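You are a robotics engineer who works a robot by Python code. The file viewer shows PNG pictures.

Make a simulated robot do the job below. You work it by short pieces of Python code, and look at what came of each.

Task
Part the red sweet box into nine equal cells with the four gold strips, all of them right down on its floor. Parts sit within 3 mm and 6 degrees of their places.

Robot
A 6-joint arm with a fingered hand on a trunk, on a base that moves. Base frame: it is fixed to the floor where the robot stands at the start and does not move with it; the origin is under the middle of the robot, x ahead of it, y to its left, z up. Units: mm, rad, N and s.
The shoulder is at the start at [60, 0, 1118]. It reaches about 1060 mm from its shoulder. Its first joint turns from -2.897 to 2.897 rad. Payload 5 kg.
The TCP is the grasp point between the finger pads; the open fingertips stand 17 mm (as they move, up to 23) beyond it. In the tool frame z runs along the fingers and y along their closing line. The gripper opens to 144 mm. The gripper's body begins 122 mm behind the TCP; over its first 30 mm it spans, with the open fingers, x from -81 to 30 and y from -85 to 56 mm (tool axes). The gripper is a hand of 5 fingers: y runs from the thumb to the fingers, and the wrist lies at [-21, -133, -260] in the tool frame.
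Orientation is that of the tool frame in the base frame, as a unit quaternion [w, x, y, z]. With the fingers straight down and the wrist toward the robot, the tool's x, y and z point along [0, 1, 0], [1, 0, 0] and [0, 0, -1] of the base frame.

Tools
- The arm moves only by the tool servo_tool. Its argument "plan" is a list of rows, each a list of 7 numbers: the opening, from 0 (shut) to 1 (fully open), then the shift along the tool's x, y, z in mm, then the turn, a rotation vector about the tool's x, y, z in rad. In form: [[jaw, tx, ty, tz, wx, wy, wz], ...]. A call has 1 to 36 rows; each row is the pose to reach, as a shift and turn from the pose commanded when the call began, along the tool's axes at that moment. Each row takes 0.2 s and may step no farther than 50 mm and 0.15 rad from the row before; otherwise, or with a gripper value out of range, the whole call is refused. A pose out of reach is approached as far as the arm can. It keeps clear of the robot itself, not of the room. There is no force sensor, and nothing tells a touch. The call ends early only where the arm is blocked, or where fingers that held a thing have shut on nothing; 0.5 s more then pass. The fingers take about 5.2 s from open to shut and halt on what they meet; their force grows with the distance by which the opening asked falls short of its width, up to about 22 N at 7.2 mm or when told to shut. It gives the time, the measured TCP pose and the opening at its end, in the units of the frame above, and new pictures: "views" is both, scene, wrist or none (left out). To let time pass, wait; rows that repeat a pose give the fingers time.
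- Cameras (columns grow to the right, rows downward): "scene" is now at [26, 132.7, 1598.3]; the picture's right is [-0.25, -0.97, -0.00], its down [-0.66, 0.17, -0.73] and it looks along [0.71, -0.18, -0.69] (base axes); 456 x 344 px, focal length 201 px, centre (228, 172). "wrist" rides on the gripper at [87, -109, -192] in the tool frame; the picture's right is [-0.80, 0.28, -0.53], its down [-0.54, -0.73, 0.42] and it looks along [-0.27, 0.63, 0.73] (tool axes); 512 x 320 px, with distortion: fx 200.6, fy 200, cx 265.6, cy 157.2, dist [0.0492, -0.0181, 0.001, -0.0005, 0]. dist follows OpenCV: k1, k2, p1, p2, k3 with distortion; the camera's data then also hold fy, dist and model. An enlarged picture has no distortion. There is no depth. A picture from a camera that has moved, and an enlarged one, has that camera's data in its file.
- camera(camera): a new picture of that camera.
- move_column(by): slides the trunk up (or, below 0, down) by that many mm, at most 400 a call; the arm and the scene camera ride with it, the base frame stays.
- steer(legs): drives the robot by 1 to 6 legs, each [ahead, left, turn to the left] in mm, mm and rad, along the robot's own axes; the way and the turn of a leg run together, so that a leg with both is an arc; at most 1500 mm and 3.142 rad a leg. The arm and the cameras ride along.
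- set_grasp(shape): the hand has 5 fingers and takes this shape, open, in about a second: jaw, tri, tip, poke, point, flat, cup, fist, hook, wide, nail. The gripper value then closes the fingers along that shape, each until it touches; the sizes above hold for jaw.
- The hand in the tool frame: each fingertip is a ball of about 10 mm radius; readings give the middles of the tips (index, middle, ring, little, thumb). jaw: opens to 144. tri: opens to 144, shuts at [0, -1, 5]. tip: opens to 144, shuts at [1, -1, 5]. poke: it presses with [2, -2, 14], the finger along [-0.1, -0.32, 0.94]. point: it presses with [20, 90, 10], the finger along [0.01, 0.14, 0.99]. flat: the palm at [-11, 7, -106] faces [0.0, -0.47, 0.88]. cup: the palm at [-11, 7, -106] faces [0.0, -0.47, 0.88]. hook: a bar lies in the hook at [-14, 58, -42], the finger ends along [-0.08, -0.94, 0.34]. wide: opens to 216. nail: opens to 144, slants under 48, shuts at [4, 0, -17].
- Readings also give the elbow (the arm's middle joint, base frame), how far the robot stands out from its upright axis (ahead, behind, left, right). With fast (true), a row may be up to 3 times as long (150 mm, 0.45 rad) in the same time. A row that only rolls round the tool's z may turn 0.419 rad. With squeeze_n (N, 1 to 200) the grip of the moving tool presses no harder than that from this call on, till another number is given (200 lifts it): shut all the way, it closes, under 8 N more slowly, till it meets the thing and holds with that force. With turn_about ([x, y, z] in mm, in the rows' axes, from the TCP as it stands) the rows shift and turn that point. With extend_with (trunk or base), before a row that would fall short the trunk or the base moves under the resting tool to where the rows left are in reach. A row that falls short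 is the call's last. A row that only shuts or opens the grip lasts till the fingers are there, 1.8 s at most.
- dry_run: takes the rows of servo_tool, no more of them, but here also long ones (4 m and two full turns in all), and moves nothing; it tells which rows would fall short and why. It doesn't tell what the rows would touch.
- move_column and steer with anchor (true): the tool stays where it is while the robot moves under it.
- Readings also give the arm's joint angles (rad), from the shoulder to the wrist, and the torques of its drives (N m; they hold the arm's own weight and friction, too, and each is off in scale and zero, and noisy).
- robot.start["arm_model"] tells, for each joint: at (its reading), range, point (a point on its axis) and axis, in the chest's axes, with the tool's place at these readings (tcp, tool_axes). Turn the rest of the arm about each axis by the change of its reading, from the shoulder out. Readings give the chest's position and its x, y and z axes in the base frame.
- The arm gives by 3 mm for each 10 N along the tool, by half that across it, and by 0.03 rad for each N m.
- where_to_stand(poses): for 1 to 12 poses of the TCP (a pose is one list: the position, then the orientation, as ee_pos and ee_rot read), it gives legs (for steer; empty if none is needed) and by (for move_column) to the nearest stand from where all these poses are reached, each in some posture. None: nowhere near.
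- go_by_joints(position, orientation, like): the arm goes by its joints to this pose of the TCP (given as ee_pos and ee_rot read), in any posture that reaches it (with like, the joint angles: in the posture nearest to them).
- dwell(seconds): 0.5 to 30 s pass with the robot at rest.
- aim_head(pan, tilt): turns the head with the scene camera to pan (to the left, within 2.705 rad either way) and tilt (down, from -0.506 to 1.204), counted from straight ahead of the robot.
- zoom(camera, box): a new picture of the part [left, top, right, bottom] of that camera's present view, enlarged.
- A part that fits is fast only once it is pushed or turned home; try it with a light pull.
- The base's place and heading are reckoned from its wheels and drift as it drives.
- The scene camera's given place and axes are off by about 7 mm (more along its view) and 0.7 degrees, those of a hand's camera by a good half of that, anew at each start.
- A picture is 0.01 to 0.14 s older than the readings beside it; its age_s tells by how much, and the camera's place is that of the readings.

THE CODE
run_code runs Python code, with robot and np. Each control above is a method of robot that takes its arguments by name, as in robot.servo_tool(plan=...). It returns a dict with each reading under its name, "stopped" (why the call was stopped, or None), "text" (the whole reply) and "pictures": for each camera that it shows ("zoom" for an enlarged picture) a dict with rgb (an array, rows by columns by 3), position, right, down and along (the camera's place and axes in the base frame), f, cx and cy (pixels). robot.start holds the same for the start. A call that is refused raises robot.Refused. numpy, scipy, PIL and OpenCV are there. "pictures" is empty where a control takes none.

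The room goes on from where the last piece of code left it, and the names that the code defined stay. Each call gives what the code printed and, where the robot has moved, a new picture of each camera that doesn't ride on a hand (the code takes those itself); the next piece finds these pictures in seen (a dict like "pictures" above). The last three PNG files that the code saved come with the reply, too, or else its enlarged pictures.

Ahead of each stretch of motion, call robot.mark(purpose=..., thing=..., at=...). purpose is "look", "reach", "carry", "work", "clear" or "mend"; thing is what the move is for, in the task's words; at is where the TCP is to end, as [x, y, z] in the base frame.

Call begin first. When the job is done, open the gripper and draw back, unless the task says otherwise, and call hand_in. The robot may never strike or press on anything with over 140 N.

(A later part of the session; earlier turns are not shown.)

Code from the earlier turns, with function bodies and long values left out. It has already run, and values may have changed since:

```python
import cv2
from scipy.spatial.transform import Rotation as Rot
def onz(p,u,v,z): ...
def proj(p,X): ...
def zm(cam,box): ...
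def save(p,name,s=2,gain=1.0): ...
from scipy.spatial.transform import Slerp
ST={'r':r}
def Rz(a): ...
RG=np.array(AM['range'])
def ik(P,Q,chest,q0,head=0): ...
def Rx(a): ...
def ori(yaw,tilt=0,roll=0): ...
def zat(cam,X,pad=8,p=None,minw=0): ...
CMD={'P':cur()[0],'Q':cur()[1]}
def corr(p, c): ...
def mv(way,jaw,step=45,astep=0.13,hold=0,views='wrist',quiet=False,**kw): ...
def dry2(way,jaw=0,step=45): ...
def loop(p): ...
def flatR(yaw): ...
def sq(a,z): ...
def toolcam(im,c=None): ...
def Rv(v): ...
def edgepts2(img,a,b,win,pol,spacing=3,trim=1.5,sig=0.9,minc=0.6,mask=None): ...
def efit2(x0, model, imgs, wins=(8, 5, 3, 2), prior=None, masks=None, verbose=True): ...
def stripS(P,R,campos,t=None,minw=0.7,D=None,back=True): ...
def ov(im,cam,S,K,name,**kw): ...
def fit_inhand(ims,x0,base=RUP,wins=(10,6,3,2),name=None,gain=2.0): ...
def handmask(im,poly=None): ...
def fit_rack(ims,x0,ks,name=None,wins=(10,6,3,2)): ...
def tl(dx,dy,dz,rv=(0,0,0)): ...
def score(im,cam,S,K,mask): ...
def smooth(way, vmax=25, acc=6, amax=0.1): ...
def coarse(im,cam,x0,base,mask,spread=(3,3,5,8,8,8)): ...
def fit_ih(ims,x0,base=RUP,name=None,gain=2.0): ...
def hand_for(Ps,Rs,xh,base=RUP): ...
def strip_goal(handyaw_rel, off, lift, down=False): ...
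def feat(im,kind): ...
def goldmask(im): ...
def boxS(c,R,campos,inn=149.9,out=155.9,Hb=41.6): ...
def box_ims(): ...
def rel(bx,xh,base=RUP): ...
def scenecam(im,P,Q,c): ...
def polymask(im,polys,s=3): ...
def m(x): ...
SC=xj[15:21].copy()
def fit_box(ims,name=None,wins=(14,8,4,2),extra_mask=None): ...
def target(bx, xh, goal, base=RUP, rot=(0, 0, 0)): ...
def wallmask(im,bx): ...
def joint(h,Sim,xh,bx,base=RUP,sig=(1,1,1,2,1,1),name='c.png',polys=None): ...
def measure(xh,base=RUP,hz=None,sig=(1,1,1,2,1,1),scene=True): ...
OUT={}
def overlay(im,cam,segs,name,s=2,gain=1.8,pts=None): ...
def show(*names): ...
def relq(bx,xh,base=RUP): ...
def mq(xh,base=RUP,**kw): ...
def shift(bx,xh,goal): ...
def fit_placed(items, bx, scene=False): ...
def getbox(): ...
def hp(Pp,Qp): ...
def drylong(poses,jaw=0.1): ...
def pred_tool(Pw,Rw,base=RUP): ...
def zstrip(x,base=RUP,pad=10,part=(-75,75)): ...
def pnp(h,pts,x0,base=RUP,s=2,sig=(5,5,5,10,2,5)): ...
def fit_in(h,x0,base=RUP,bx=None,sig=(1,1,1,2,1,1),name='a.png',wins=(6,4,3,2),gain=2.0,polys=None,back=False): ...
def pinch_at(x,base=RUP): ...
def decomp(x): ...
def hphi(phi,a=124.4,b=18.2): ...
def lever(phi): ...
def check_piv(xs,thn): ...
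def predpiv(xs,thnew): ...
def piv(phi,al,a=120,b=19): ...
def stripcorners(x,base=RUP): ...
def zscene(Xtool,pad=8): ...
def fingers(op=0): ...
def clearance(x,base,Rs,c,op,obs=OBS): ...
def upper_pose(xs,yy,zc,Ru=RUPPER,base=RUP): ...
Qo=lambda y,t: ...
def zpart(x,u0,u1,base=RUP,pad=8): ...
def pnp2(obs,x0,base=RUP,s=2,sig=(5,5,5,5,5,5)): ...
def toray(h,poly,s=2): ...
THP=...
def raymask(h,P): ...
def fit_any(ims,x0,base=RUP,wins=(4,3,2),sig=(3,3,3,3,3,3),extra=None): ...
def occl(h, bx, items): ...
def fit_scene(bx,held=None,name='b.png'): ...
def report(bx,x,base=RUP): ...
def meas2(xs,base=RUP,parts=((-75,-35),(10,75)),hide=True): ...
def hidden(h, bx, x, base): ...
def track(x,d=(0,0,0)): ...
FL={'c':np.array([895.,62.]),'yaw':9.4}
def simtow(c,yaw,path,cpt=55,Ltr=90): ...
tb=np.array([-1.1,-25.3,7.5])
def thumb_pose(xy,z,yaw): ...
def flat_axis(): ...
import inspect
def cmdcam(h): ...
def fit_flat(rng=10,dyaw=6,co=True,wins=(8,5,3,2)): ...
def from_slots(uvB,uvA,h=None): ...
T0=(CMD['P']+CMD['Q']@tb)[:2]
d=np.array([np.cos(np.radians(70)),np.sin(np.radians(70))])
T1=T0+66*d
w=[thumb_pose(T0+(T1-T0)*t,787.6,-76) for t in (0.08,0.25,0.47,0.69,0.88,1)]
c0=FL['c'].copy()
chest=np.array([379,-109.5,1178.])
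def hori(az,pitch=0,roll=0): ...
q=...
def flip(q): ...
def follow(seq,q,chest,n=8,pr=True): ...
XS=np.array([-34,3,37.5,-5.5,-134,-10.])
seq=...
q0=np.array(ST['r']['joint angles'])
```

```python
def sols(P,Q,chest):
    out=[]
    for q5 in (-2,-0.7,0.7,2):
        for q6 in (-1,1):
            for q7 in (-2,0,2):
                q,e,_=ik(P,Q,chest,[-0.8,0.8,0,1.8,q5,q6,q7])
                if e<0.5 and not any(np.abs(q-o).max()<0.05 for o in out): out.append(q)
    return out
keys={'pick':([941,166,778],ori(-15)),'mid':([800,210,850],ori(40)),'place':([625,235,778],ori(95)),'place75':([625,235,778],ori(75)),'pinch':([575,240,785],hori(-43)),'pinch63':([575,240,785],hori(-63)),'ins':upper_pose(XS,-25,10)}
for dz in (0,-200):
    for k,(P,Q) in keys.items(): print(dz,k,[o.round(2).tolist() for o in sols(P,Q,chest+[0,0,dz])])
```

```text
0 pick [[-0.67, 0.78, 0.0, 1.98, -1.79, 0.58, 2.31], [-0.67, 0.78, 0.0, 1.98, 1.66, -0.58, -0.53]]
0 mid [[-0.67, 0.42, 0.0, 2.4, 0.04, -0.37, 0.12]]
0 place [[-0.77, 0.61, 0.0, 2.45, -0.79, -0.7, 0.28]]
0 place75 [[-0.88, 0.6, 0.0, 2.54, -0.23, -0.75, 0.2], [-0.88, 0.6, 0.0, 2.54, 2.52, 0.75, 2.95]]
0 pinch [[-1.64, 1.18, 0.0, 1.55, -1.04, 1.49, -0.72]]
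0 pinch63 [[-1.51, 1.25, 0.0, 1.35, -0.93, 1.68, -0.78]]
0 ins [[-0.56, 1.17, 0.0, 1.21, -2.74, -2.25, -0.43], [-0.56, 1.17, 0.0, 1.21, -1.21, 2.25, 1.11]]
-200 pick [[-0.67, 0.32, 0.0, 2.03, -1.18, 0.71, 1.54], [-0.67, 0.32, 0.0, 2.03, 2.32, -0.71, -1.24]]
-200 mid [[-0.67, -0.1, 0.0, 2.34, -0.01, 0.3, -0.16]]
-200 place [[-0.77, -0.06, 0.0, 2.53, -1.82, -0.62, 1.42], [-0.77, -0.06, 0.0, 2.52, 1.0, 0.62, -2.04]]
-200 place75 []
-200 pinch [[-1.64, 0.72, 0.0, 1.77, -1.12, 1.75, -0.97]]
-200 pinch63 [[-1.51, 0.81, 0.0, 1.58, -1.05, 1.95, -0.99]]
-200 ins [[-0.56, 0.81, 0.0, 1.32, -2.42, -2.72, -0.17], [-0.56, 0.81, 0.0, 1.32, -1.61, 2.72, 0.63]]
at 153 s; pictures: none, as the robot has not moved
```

```python
sc=corr(robot.camera(camera='scene')['pictures']['scene'],SC)
z=corr(zm('scene',[70,230,230,344]),SC);save(z,'a.png',2.4,1.1);zE=z
for dz in (-150,-220):
    seq=[([925,130,870],ori(-25)),([941,166,778],ori(-15)),([941,166,850],ori(-15)),([800,215,850],ori(30)),([622,320,830],ori(93)),([622,320,778],ori(93)),([610,325,850],ori(93)),([540,360,850],ori(115,0,45)),([530,365,785],hori(-43)),([575,325,785],hori(-43)),([575,325,850],hori(-43)),upper_pose(XS,-25,80),upper_pose(XS,-25,0)]
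    follow(seq,q0,chest+[0,0,dz]);print()
```

```text
[925 130 870] [-0.66  0.21  0.    2.06 -1.12  0.88  1.5 ] err 0.0 min q6 0.88 wrist [ 796.  167. 1130.] elbow [ 528.  -40. 1366.]
[941 166 778] [-0.67  0.42  0.    2.04 -1.31  0.64  1.74] err 0.0 min q6 0.64 wrist [ 807.  180. 1038.] elbow [ 581.    3. 1335.]
[941 166 850] [-0.67  0.29  0.    2.02 -1.13  0.74  1.46] err 0.0 min q6 0.65 wrist [ 807.  180. 1110.] elbow [ 547.  -24. 1357.]
[800 215 850] [-0.75  0.    0.    2.38 -0.89  0.21  0.96] err 0.0 min q6 0.21 wrist [ 695.  130. 1110.] elbow [ 468.  -81. 1382.]
[622 320 830] [-0.95  0.08  0.    2.35  1.05  0.49 -1.83] err 0.0 min q6 0.11 wrist [ 650.  188. 1090.] elbow [ 479.  -53. 1377.]
[622 320 778] [-0.95  0.21  0.    2.37  1.4   0.45 -2.18] err 0.0 min q6 0.45 wrist [ 650.  188. 1038.] elbow [ 505.  -16. 1365.]
[610 325 850] [-0.99  0.03  0.    2.35  0.94  0.49 -1.68] err 0.0 min q6 0.45 wrist [ 638.  193. 1110.] elbow [ 467.  -67. 1381.]
[540 360 850] [-1.42  0.49  0.    1.66 -0.45  1.3  -0.9 ] err 0.0 min q6 0.51 wrist [ 521.  450. 1128.] elbow [ 468.   90. 1322.]
[530 365 785] [-1.7   1.1   0.    1.17 -1.22  2.03 -1.19] err 0.0 min q6 1.39 wrist [354. 558. 918.] elbow [ 397.  222. 1153.]
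[575 325 785] [-1.63  0.99  0.    1.39 -1.17  1.86 -1.08] err 0.0 min q6 1.86 wrist [399. 518. 918.] elbow [ 419.  208. 1189.]
[575 325 850] [-1.63  0.87  0.    1.43 -1.22  1.96 -1.18] err 0.0 min q6 1.87 wrist [399. 518. 983.] elbow [ 420.  186. 1227.]
[844.  55. 904.] [-0.56  0.79  0.    1.31 -1.71  2.82  0.53] err 18.7 min q6 2.16 wrist [ 990.  239. 1078.] elbow [ 674.   40. 1250.]
[844.  55. 824.] [-0.56  0.9   0.    1.32 -1.42  2.52  0.85] err 0.0 min q6 2.52 wrist [990. 239. 998.] elbow [ 694.   53. 1216.]

[925 130 870] [-0.66  0.11  0.    2.   -1.05  1.02  1.29] err 0.0 min q6 1.02 wrist [ 796.  167. 1130.] elbow [ 500.  -61. 1306.]
[941 166 778] [-0.67  0.29  0.    2.02 -1.14  0.74  1.47] err 0.0 min q6 0.74 wrist [ 807.  180. 1038.] elbow [ 548.  -23. 1286.]
[941 166 850] [-0.67  0.18  0.    1.96 -1.02  0.87  1.23] err 0.0 min q6 0.75 wrist [ 807.  180. 1110.] elbow [ 519.  -46. 1299.]
[800 215 850] [-0.75 -0.13  0.    2.32 -0.5   0.41  0.46] err 0.0 min q6 0.41 wrist [ 695.  130. 1110.] elbow [ 433. -114. 1314.]
[622 320 830] [-0.95 -0.06  0.    2.3   0.69  0.61 -1.49] err 0.0 min q6 0.35 wrist [ 650.  188. 1090.] elbow [ 449.  -94. 1314.]
[622 320 778] [-0.95  0.04  0.    2.34  0.94  0.51 -1.72] err 0.0 min q6 0.51 wrist [ 650.  188. 1038.] elbow [ 470.  -64. 1310.]
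[610 325 850] [-0.99 -0.1   0.    2.28  0.6   0.63 -1.38] err 0.0 min q6 0.52 wrist [ 638.  193. 1110.] elbow [ 441. -106. 1314.]
[540 360 850] [-1.42  0.41  0.    1.6  -0.51  1.48 -0.98] err 0.0 min q6 0.69 wrist [ 521.  450. 1128.] elbow [ 465.   66. 1267.]
[530 365 785] [-1.7   0.98  0.    1.21 -1.28  2.14 -1.29] err 0.0 min q6 1.56 wrist [354. 558. 918.] elbow [ 399.  204. 1124.]
[575 325 785] [-1.63  0.86  0.    1.43 -1.23  1.97 -1.19] err 0.0 min q6 1.97 wrist [399. 518. 918.] elbow [ 420.  184. 1159.]
[575 325 850] [-1.63  0.75  0.    1.43 -1.3   2.09 -1.31] err 0.0 min q6 1.98 wrist [399. 518. 983.] elbow [ 422.  162. 1189.]
[844.  55. 904.] [-0.57  0.63  0.    1.36 -1.77  2.86  0.44] err 37.0 min q6 2.29 wrist [ 990.  239. 1078.] elbow [ 641.   20. 1221.]
[844.  55. 824.] [-0.56  0.8   0.    1.31 -1.66  2.77  0.58] err 15.9 min q6 2.77 wrist [990. 239. 998.] elbow [ 676.   41. 1177.]
at 153 s; pictures: a.png
```

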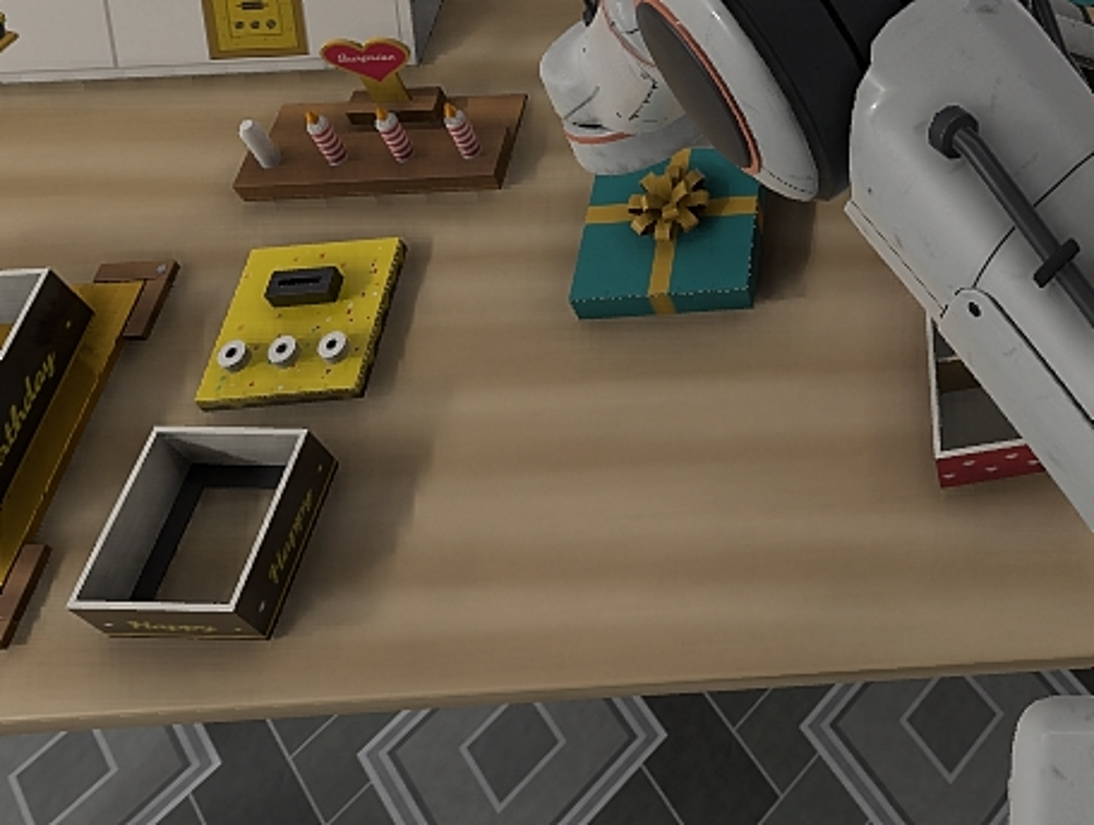

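```python
for uv in [(100,712),(400,695),(700,678),(1050,658),(272,640),(338,462)]: print(uv,onz(zE,uv[0]/2.4,uv[1]/2.4,779).round(1))
FL.update(c=np.array([941.,164.5]),z=779.3)
T0=(CMD['P']+CMD['Q']@tb)[:2];Qn=ori(FL['yaw']);Pn=np.r_[FL['c'],850]-Qn@[4,0,0]
robot.mark(purpose='reach',thing='fallen gold strip',at=[float(Pn[0]),float(Pn[1]),775.])
w=[thumb_pose(T0-[1,3],794,-76),thumb_pose(T0-[2,6],808,-76),thumb_pose(T0,828,-72),(Pn,Qn)]
r=mv(w,0.21,astep=0.14,views='none')
r=robot.set_grasp(shape='nail');ST['r']=r;print(r['text'])
r=robot.move_column(by=-160,anchor=True);ST['r']=r;print(r['text'])
```

```text
(100, 712) [592.6 556.9 779. ]
(400, 695) [601.4 406.1 779. ]
(700, 678) [610.3 252.4 779. ]
(1050, 658) [621.   69.6 779. ]
(272, 640) [624.4 483.1 779. ]
(338, 462) [710.6 484.4 779. ]
t 156.2 rows 11 pos [938.6, 163.6, 848.5] dP [-1.4  3.  -1.5] dR [0.   0.   0.02] open 32.7 stopped None
  idx [12.2, 24.7, 4.8] thumb [-0.1, -26.5, 4.1] q [-0.658, 0.592, 0.0, 2.042, -1.58, 0.583, 2.07] tq [-2.58, -27.39, 1.38, -10.8, -0.89, 1.11, 0.21]
clock: 157.1
ee_pos: [940.0, 163.1, 849.0]
ee_rot: [0.001, 0.792, 0.611, -0.001]
opening: 128.9
shape: nail
fingertips: [[0.7, 79.8, 4.2], [-12.7, -4.7, -59.5], [-35.2, -10.8, -77.4], [-50.8, -11.9, -88.5], [-0.1, -81.8, 3.7]]
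joint angles: [-0.658, 0.593, 0.0, 2.039, -1.574, 0.583, 2.061]
joint torques: [-3.33, -27.44, 1.06, -11.16, -0.99, 1.0, 0.18]
elbow: [620.4, 31.6, 1449.5]
trunk travel left (down, up): [-587.0, 3.0]
robot x, y, heading: [382.9, -108.2, 0.01]
stands out: [653.0, 319.0, 407.0, 319.0]
chest position: [378.3, -107.0, 1178.8]
chest axes: [[1.0, 0.0017, -0.0009], [-0.0017, 1.0, -0.0013], [0.0009, 0.0013, 1.0]]
head pan, tilt: [0.002, 0.7]
clock: 160.0
ee_pos: [937.4, 162.0, 849.6]
ee_rot: [0.001, 0.792, 0.611, -0.001]
opening: 130.5
shape: nail
fingertips: [[0.2, 81.4, 4.1], [-12.7, -5.3, -67.5], [-35.2, -10.8, -77.4], [-50.8, -11.9, -88.5], [-0.3, -82.9, 3.0]]
joint angles: [-0.66, 0.264, 0.0, 2.028, -1.119, 0.744, 1.431]
joint torques: [-2.86, -23.38, 0.66, -14.99, -1.53, -0.45, 0.19]
elbow: [540.3, -28.6, 1352.2]
trunk travel left (down, up): [-427.0, 163.0]
robot x, y, heading: [382.9, -108.2, 0.01]
stands out: [655.0, 319.0, 407.0, 319.0]
chest position: [378.2, -107.7, 1020.8]
chest axes: [[1.0, 0.0017, -0.0008], [-0.0017, 1.0, -0.0012], [0.0008, 0.0012, 1.0]]
head pan, tilt: [0.002, 0.7]
at 160 s; pictures: scene
```

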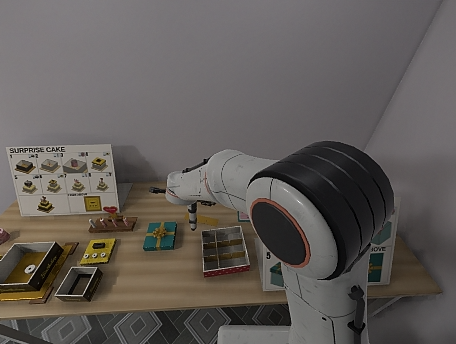

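```python
CMD['P']=np.array([938.8,161.5,850.]);CMD['Q']=Qn
fit_flat(co=False,wins=(14,10,6,3,2));OUT['c.png']=OUT['a.png']
Qn=ori(FL['yaw']);Pn=np.r_[FL['c'],850]-Qn@[3,0,0]
r=mv([(Pn+[0,0,-12],Qn,4),(Pn+[0,0,-12],Qn),(Pn+[0,0,-50],Qn,6)],0.32)
print(r['fingertips'])
fit_flat(co=False,wins=(14,10,6,3,2));show('c','a')
```

```text
n 272 med 0.172 inl 1.0
flat [943.83 168.82 -14.65 779.46   0.06   0.29] thumb along/across -9.4 -28.3
t 165.2 rows 12 pos [942.4, 167.3, 797.4] dP [-0.7  1.4 -2.6] dR [-0.16  0.02 -0.05] open 43.9 stopped None
  idx [2.5, 33.0, -16.1] thumb [2.0, -35.3, -18.4] q [-0.661, 0.37, 0.0, 2.032, -1.23, 0.675, 1.611] tq [-3.18, -25.75, 1.16, -13.29, -1.17, 0.12, 0.09]
[[2.5, 33.0, -16.1], [-12.7, -5.3, -67.5], [-35.5, -10.2, -79.1], [-52.1, -11.6, -88.0], [2.0, -35.3, -18.4]]
n 205 med 0.163 inl 0.97
flat [944.11 168.6  -14.69 779.66   0.08   0.18] thumb along/across -4.0 -25.6
at 165 s; pictures: scene, c.png, a.png
```

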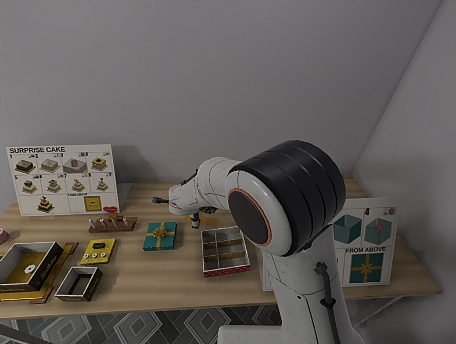

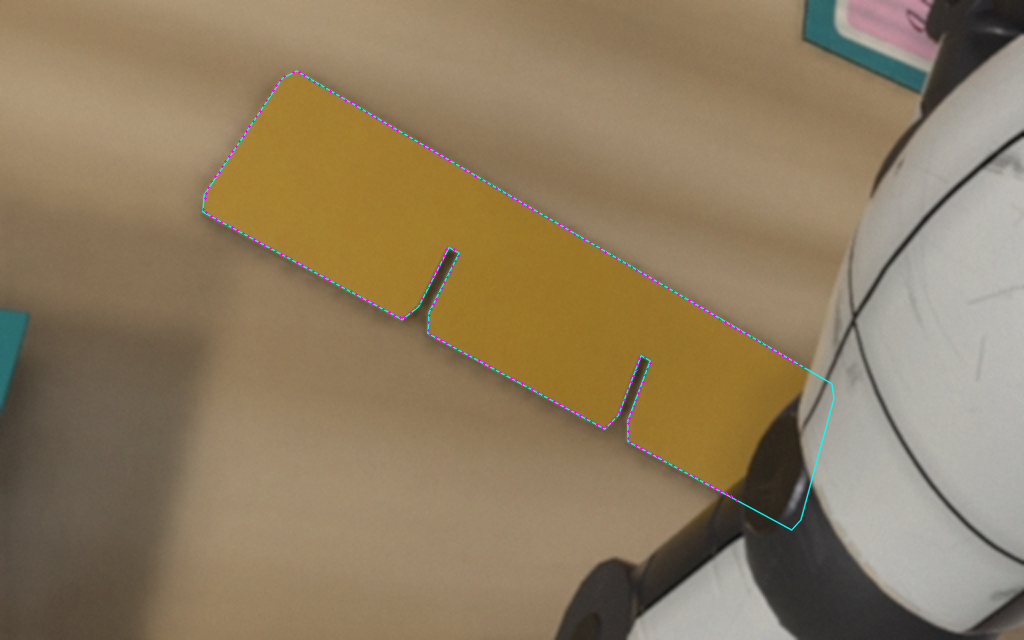

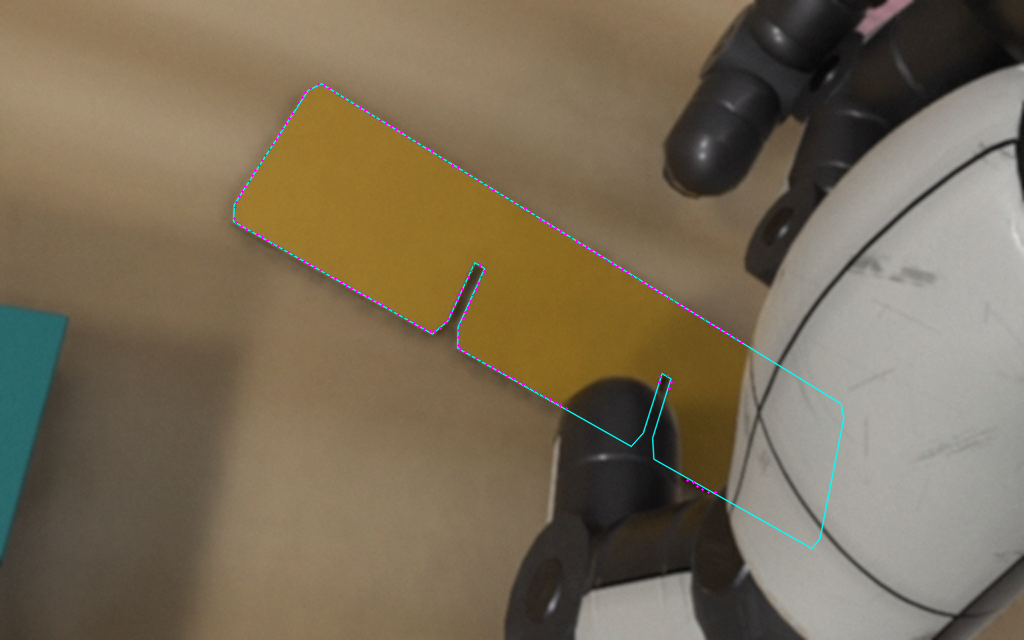

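```python
Qn=ori(FL['yaw']);Pn=np.r_[FL['c'],0]-Qn@[2,0,0]
r=mv([(Pn+[0,0,788],Qn),(Pn+[0,0,780],Qn),(Pn+[0,0,776.5],Qn)],0.32)
fit_flat(co=False);z=zm('wrist',[225,165,321,245]);save(z,'b.png',2,1.8);show('a')
sc=corr(robot.camera(camera='scene')['pictures']['scene'],SC);save(zat('scene',np.array([[944,168,785.]]),pad=22,p=sc),'c.png',2.2,1.3)
```

```text
t 166.3 rows 3 pos [942.8, 167.1, 775.1] dP [-0.8  0.4 -1.4] dR [-0.07  0.09 -0.02] open 43.9 stopped None
  idx [2.5, 33.0, -16.1] thumb [2.0, -35.3, -18.4] q [-0.661, 0.417, 0.0, 2.033, -1.293, 0.648, 1.703] tq [-2.89, -26.56, 0.96, -12.83, -1.29, 0.32, 0.24]
n 210 med 0.196 inl 0.98
flat [944.4  168.37 -14.77 780.09   0.03   0.31] thumb along/across -3.0 -25.6
at 166 s; pictures: scene, b.png, a.png, c.png
```

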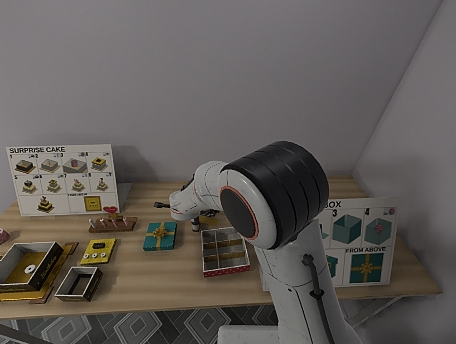

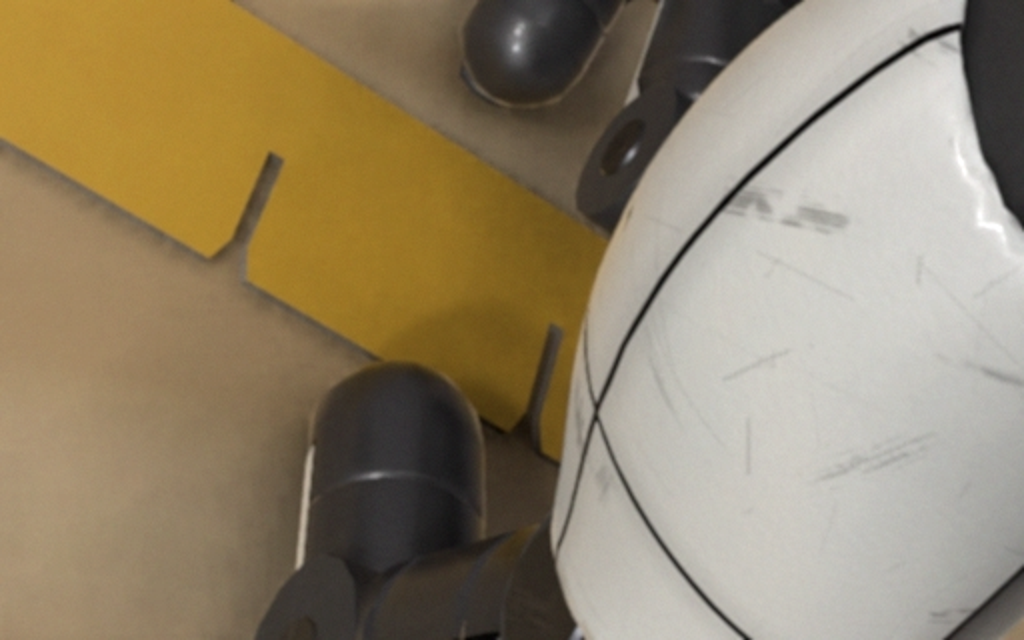

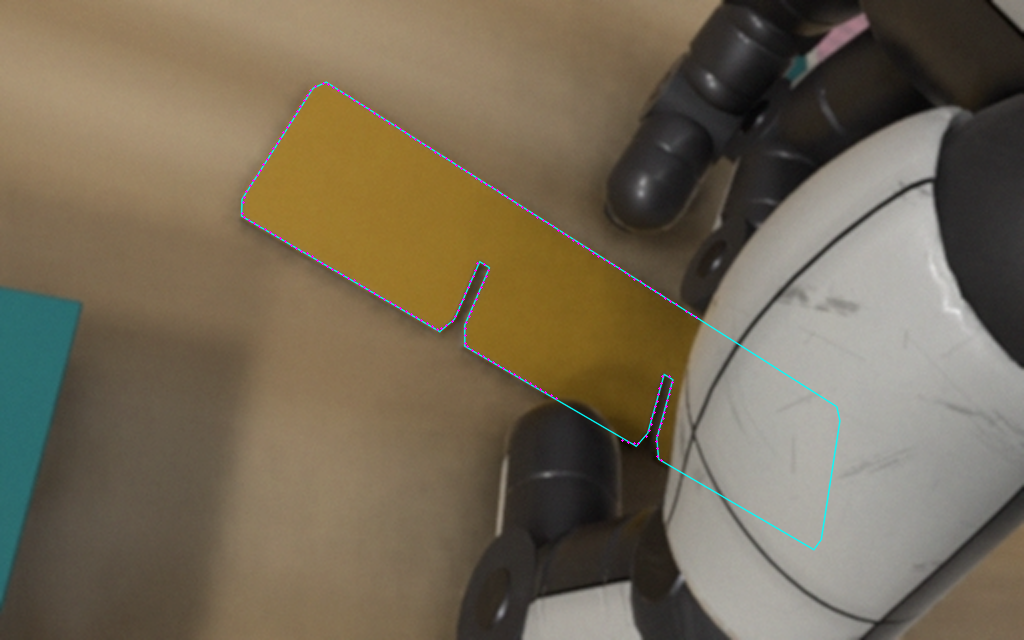

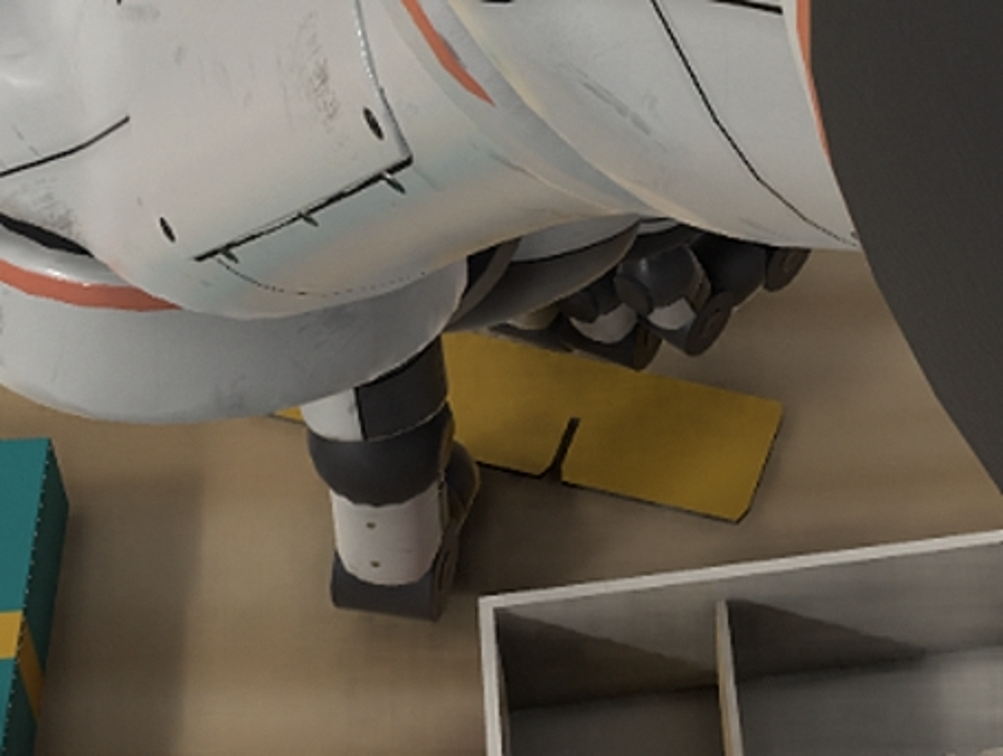

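```python
z0=z
Qn=ori(FL['yaw']);Pn=np.r_[FL['c'],0]-Qn@[2,0,0]
r=mv([(Pn+[0,0,773],Qn)],0.32)
fit_flat(co=False);z=zm('wrist',[225,165,321,245]);save(z,'b.png',2,1.8)
def shiftof(a,b,box):
    A=cv2.cvtColor(a['rgb'],cv2.COLOR_RGB2GRAY).astype(np.float32);B=cv2.cvtColor(b['rgb'],cv2.COLOR_RGB2GRAY).astype(np.float32)
    l,t,rr,bb=box;M=cv2.matchTemplate(cv2.resize(B[max(0,t-8):bb+8,l-8:rr+8],None,fx=4,fy=4),cv2.resize(A[t:bb,l:rr],None,fx=4,fy=4),cv2.TM_CCOEFF_NORMED)
    y,x=np.unravel_index(M.argmax(),M.shape);return x/4-8,y/4-min(8,t),round(float(M.max()),2)
print(shiftof(z0,z,(228,4,300,58)),shiftof(z0,z,(145,200,245,300)))
```

```text
t 166.9 rows 1 pos [943.4, 168.1, 774.5] dP [-0.5  1.7  1.5] dR [-0.09 -0.07  0.07] open 44.7 stopped None
  idx [2.6, 33.3, -16.7] thumb [2.0, -35.3, -18.4] q [-0.661, 0.422, 0.0, 2.035, -1.306, 0.646, 1.717] tq [-2.76, -23.48, 1.09, -11.83, -1.0, 0.08, 0.13]
n 208 med 0.192 inl 0.99
flat [944.19 168.47 -14.73 778.06   0.04   0.34] thumb along/across -3.1 -25.1
(np.float64(0.5), np.float64(-0.25), 0.99) (np.float64(0.0), np.float64(0.0), 1.0)
at 167 s; pictures: scene, b.png
```

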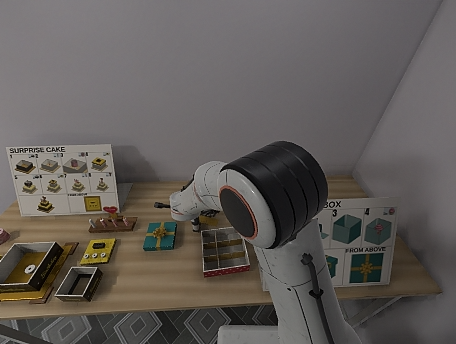

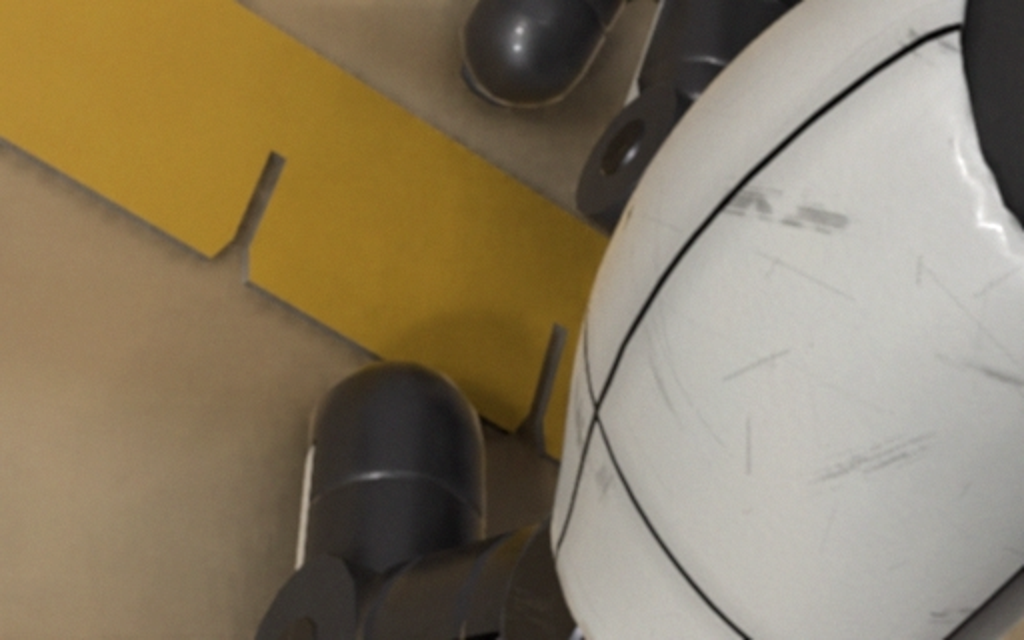

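```python
r=mv([(CMD['P'],CMD['Q'])],0.0,hold=1,squeeze_n=5)
print(r['fingertips'])
fit_flat(co=False);z=zm('wrist',[225,165,321,245]);save(z,'b.png',2,1.8);show('a')
sc=corr(robot.camera(camera='scene')['pictures']['scene'],SC);save(zat('scene',np.array([[944,168,785.]]),pad=22,p=sc),'c.png',2.2,1.3)
```

```text
t 168.8 rows 2 pos [943.5, 168.1, 774.4] dP [-0.4  1.7  1.4] dR [0.   0.   0.07] open 29.6 stopped None
  idx [3.3, 24.3, -16.7] thumb [2.8, -27.4, -18.0] q [-0.661, 0.422, 0.0, 2.033, -1.302, 0.644, 1.714] tq [-3.61, -23.74, 1.51, -10.94, -0.78, 0.24, 0.02]
[[3.3, 24.3, -16.7], [-11.4, -7.1, -76.9], [-34.7, -9.1, -87.0], [-51.7, -9.0, -95.1], [2.8, -27.4, -18.0]]
n 197 med 0.161 inl 0.97
flat [944.91 168.55 -14.02 777.83   0.07   0.2 ] thumb along/across -3.1 -25.8
at 169 s; pictures: scene, b.png, a.png, c.png
```

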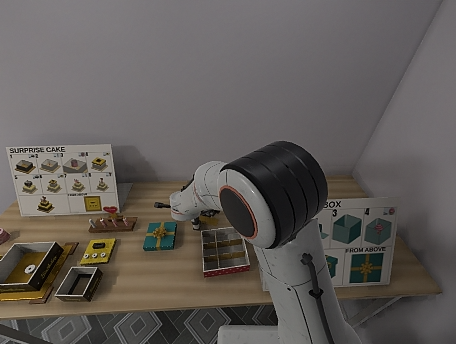

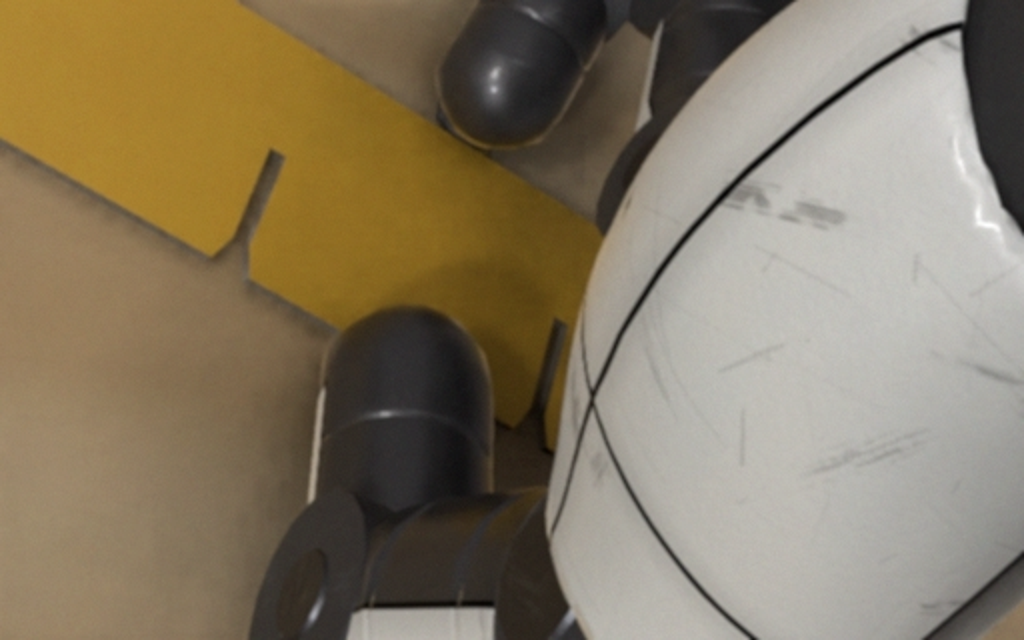

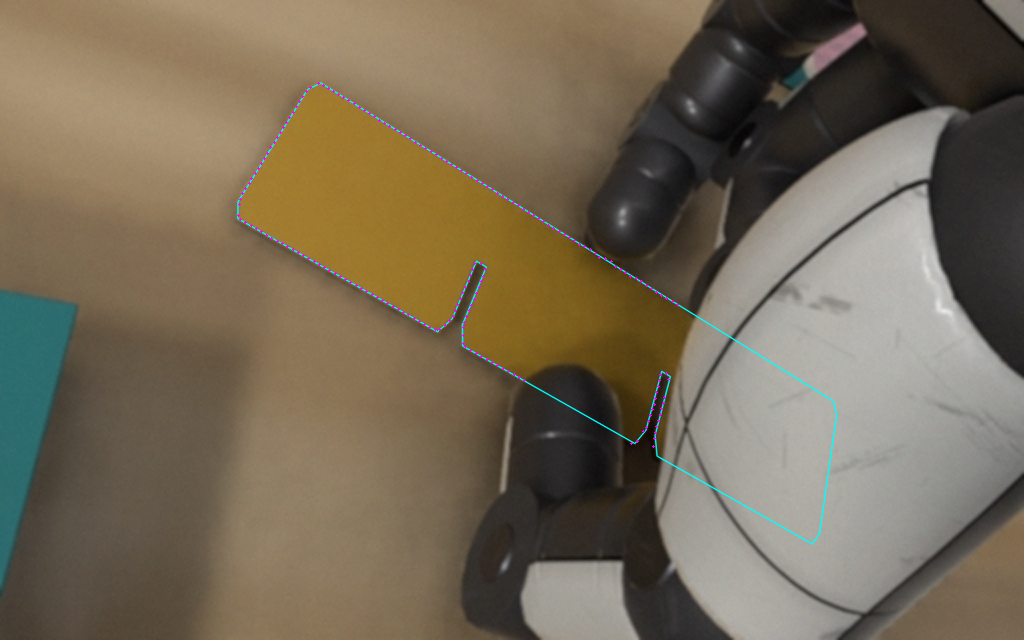

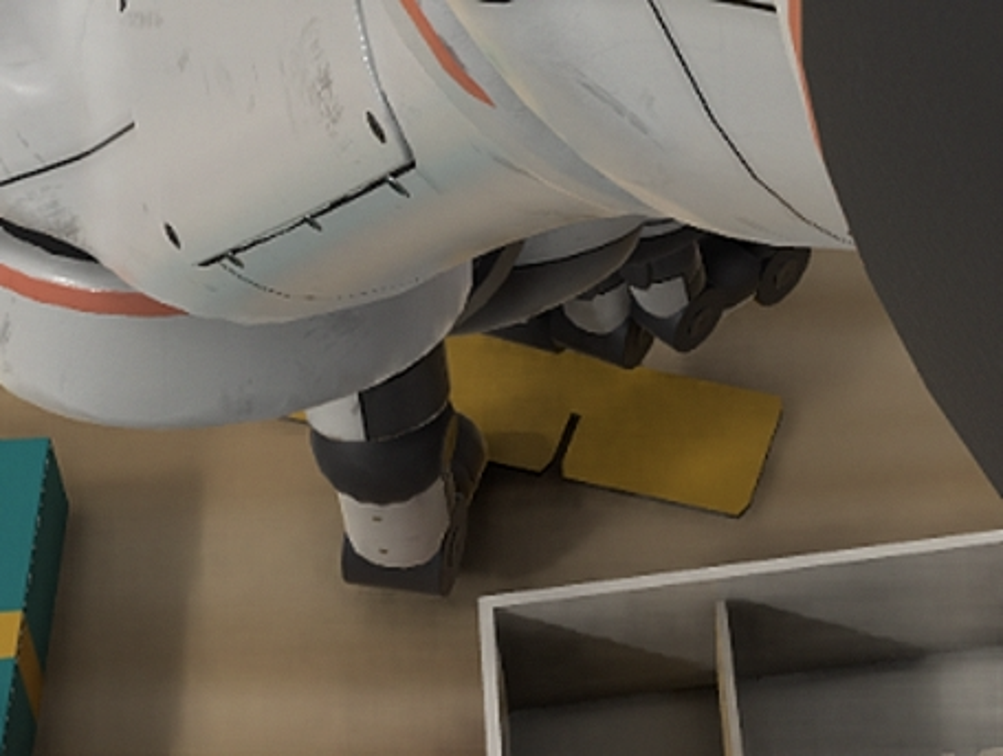

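```python
RN=np.round(CMD['Q'].T@flatR(FL['yaw']))
xn=pred_tool(np.r_[FL['c'],FL['z']],flatR(FL['yaw']),RN);print(xn)
robot.mark(purpose='carry',thing='fallen gold strip',at=[620.,320.,778.])
r=mv([(CMD['P']+[0,0,5],CMD['Q']),(CMD['P']+[0,0,21],CMD['Q'],8)],0.0)
def fit_nail(x0,wins=(10,6,3,2),sig=(3,3,3,4,4,4),base=None):
    base=RN if base is None else base
    h=zstrip(x0,base,pad=10);cam=toolcam(h);a=cv2.GaussianBlur(h['rgb'].astype(np.float32),(0,0),1.5)+1
    m=lambda x:[(cam,*stripS(x[:3],Rv(x[3:6])@base,cam['position'],back=False))]
    x=efit2(x0,m,[h],wins=wins,masks=[raymask(h,NP)],prior=lambda x:(x-x0)/np.array(sig));ov(h,*m(x)[0],'a.png',pts=efit2.data[0][1],gain=1.6);print(x.round(2));fit_nail.h=h;return x
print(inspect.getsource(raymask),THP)
z=zm('wrist',[225,165,321,245]);save(z,'b.png',2,1.8)
sc=corr(robot.camera(camera='scene')['pictures']['scene'],SC);save(zat('scene',np.array([[944,168,795.]]),pad=22,p=sc),'c.png',2.2,1.3)
save(zstrip(xn,RN,pad=10),'a.png',2,1.6)
```

```text
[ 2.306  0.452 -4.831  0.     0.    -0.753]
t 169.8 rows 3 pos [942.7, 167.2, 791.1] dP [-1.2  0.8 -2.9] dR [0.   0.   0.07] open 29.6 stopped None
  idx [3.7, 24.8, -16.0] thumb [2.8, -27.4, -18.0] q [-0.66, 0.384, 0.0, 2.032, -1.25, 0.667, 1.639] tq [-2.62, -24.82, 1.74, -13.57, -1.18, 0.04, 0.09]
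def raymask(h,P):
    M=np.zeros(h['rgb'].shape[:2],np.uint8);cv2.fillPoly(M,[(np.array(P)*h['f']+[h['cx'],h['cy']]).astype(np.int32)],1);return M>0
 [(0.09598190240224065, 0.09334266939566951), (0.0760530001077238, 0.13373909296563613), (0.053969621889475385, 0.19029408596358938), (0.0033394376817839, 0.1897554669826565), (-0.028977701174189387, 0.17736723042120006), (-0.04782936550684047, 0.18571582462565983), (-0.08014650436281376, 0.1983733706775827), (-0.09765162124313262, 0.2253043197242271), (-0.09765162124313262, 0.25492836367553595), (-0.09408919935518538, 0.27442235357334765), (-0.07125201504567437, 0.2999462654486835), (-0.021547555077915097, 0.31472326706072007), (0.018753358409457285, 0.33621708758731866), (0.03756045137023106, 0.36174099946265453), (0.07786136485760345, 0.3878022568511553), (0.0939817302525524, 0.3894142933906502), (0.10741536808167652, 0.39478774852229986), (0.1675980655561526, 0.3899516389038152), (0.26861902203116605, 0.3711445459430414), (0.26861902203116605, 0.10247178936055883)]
at 170 s; pictures: scene, b.png, c.png, a.png
```

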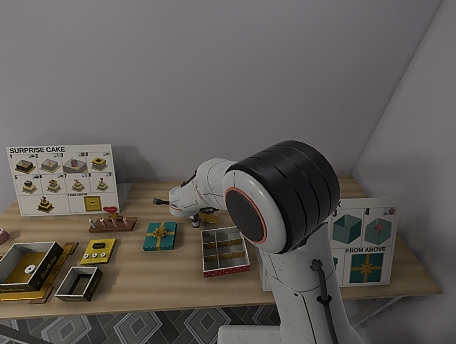

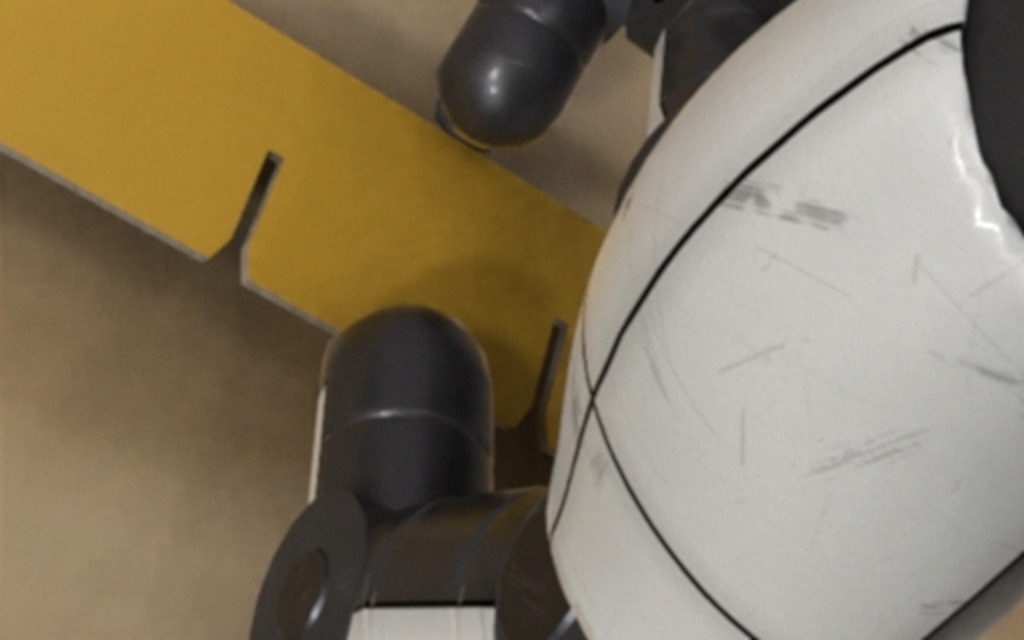

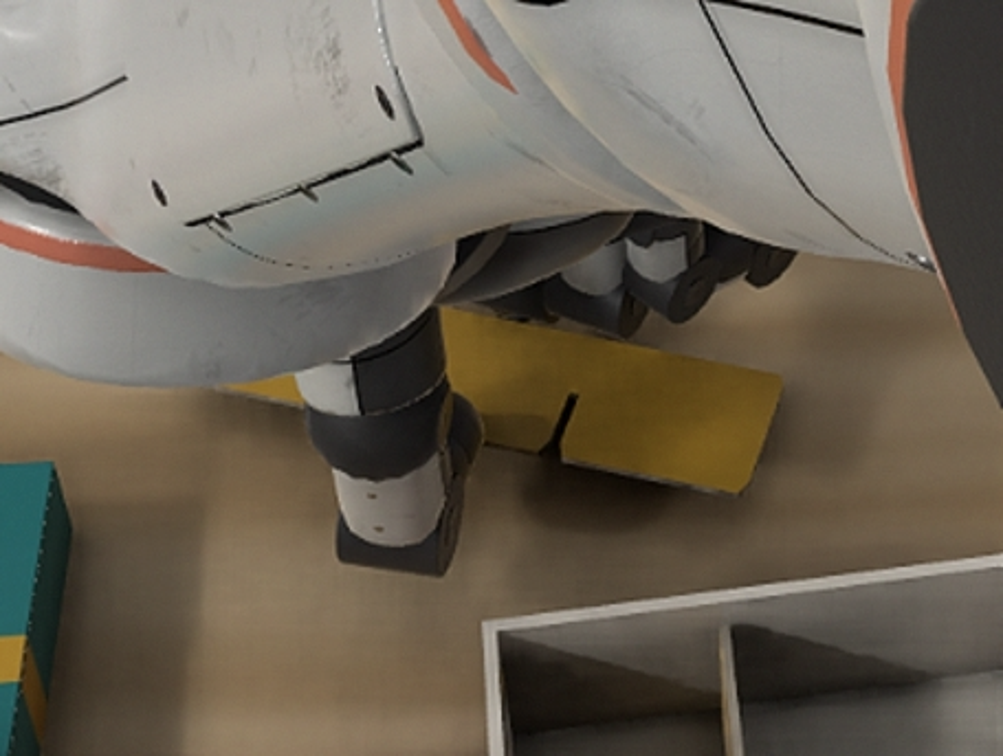

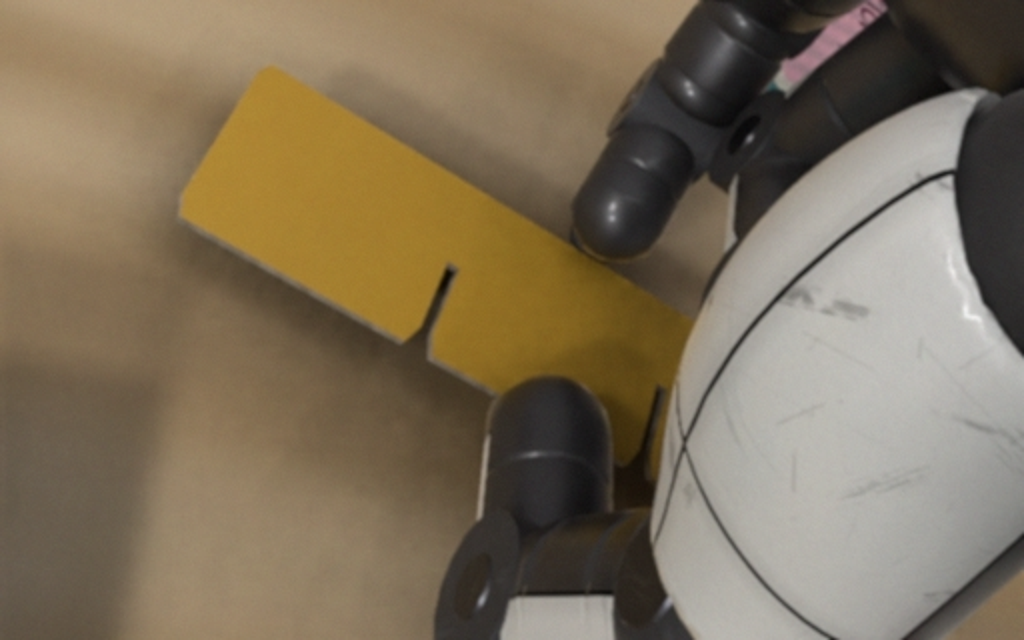

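```python
h=zstrip(xn,RN,pad=10)
NP=[((u/2-h['cx'])/h['f'],(v/2-h['cy'])/h['f']) for u,v in [(470,640),(478,400),(520,365),(580,362),(622,420),(622,500),(642,500),(655,380),(700,260),(1024,0),(1024,640)]]
xn=fit_nail(xn)
way=[([944,170,815],ori(-5)),([940,185,826],ori(45)),([910,205,830],ori(85)),([800,215,830],ori(93)),([700,240,826],ori(93)),([625,315,795],ori(93.3))]
sm=smooth(way,vmax=25,acc=5,amax=0.11);print(len(sm))
if dry2(sm[:36],0):
    r=mv(sm[:36],0.0)
    if len(sm)>36: r=mv(sm[36:],0.0)
    xn=fit_nail(xn);show('a');save(r['pictures']['wrist'],'b.png',2,1.3)
```

```text
n 201 med 0.105 inl 0.98
[ 2.36  0.14 -5.18  0.78 -0.68 -0.82]
33
33 every row is in reach
t 177.8 rows 33 pos [623.5, 315.4, 794.6] dP [-1.5  0.4 -0.4] dR [ 0.11  0.   -0.09] open 29.4 stopped None
  idx [3.7, 24.8, -16.0] thumb [2.8, -27.4, -18.0] q [-0.934, 0.147, 0.0, 2.37, 1.227, 0.469, -2.028] tq [-2.85, -18.82, 1.49, -13.05, 0.9, 1.06, 0.13]
n 199 med 0.25 inl 0.89
[ 2.27  0.17 -4.07 -0.85 -5.3  -0.77]
at 178 s; pictures: scene, a.png, b.png
```

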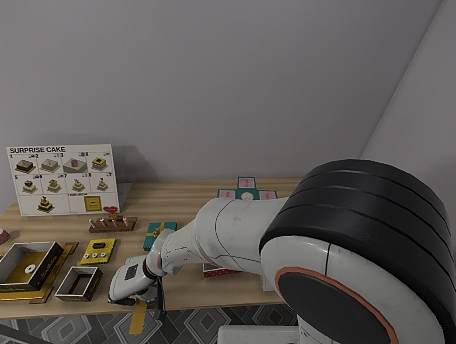

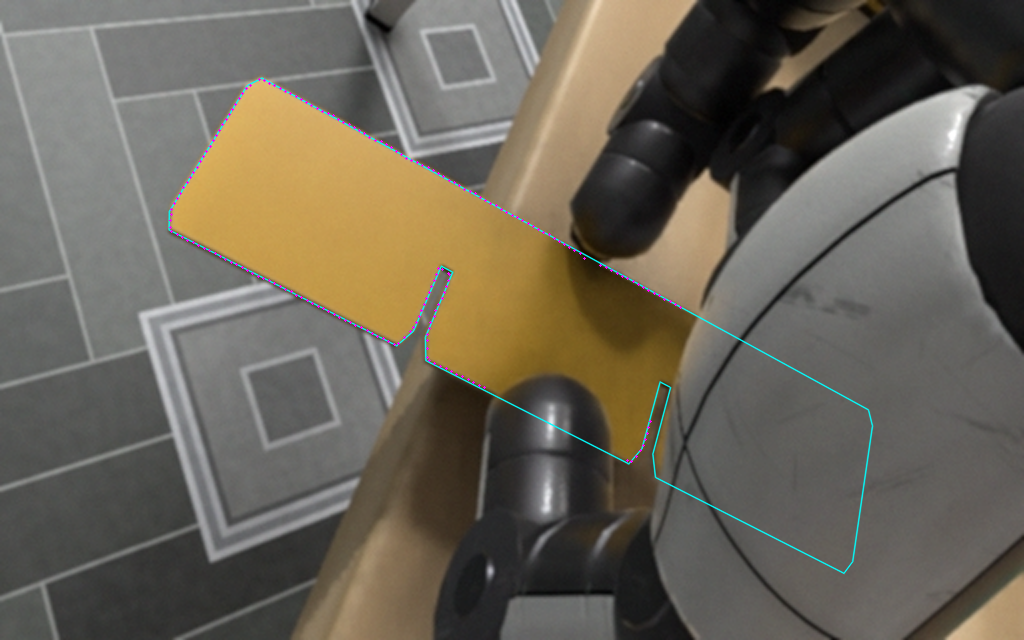

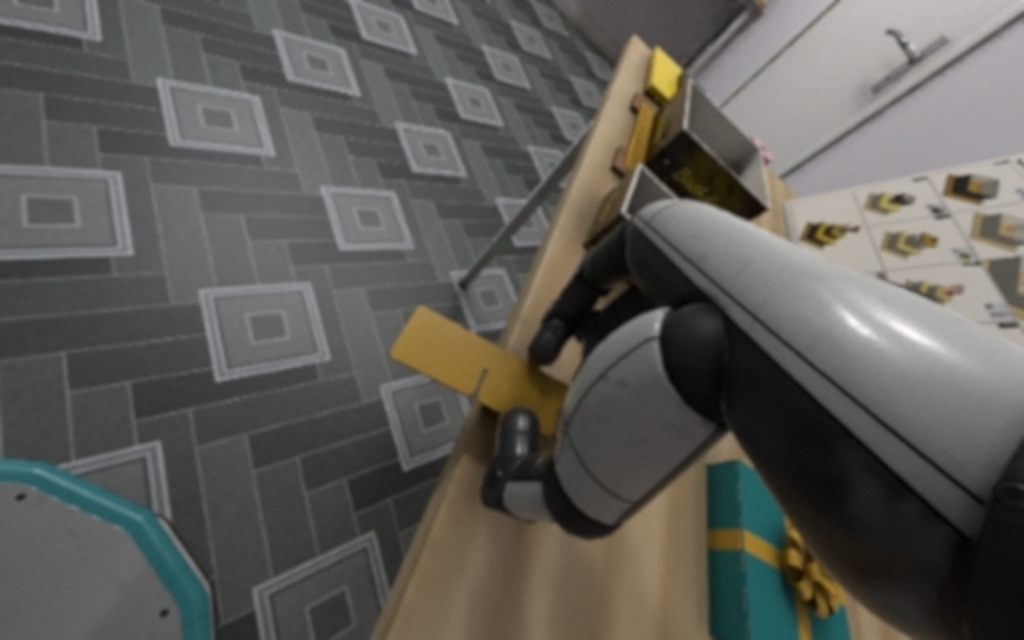

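```python
e1=zm('wrist',[250,110,298,170]);e2=zm('wrist',[180,250,240,320]);save(e1,'a.png',2,1.3);save(e2,'b.png',2,1.6)
print(e1['rgb'].shape)
for e in (e1,e2):
    cc=cmdcam(e);print(cc['position'].round())
    ym=onz(cc,256,160,779)[1]
    xs_=np.arange(585,630,1.0);prof=[]
    for x in xs_:
        X=np.array([[x-0.058*(y-320),y,779] for y in np.linspace(ym-12,ym+12,13)]);uv=proj(cc,X)
        prof.append(cv2.remap(e['rgb'],(uv[:,0]-.5).astype(np.float32)[None],(uv[:,1]-.5).astype(np.float32)[None],cv2.INTER_LINEAR)[0].mean(0))
    print(ym,[(int(x),int(p[0]),int(p[2])) for x,p in zip(xs_,prof)])
sc=corr(robot.camera(camera='scene')['pictures']['scene'],SC);e3=corr(zat('scene',np.array([[600,315,790.]]),pad=35,p=sc),SC);save(e3,'c.png',2.2,1.3)
```

```text
(320, 512, 3)
[547. 200. 991.]
422.7114117245277 [(585, 59, 60), (586, 62, 63), (587, 56, 57), (588, 59, 60), (589, 52, 53), (590, 53, 54), (591, 51, 52), (592, 53, 54), (593, 51, 51), (594, 51, 52), (595, 51, 52), (596, 51, 52), (597, 52, 52), (598, 52, 53), (599, 53, 54), (600, 54, 55), (601, 55, 56), (602, 55, 55), (603, 64, 53), (604, 77, 52), (605, 78, 53), (606, 80, 55), (607, 82, 58), (608, 84, 60), (609, 88, 62), (610, 101, 69), (611, 121, 91), (612, 126, 95), (613, 114, 80), (614, 113, 77), (615, 111, 75), (616, 110, 75), (617, 110, 74), (618, 109, 72), (619, 108, 71), (620, 108, 71), (621, 107, 70), (622, 106, 69), (623, 106, 69), (624, 105, 68), (625, 104, 67), (626, 105, 67), (627, 105, 67), (628, 105, 67), (629, 105, 67)]
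[547. 200. 991.]
221.00029847670322 [(585, 49, 49), (586, 49, 48), (587, 47, 47), (588, 47, 46), (589, 46, 45), (590, 46, 45), (591, 45, 44), (592, 46, 45), (593, 43, 42), (594, 44, 43), (595, 42, 41), (596, 42, 41), (597, 42, 41), (598, 41, 41), (599, 43, 42), (600, 40, 39), (601, 43, 41), (602, 39, 37), (603, 42, 39), (604, 73, 51), (605, 76, 52), (606, 78, 54), (607, 77, 52), (608, 74, 49), (609, 70, 44), (610, 76, 47), (611, 91, 59), (612, 91, 60), (613, 91, 59), (614, 88, 56), (615, 88, 56), (616, 88, 56), (617, 88, 57), (618, 89, 57), (619, 88, 57), (620, 88, 58), (621, 86, 57), (622, 85, 57), (623, 85, 56), (624, 85, 57), (625, 85, 57), (626, 86, 57), (627, 85, 57), (628, 86, 58), (629, 87, 59)]
at 178 s; pictures: a.png, b.png, c.png
```

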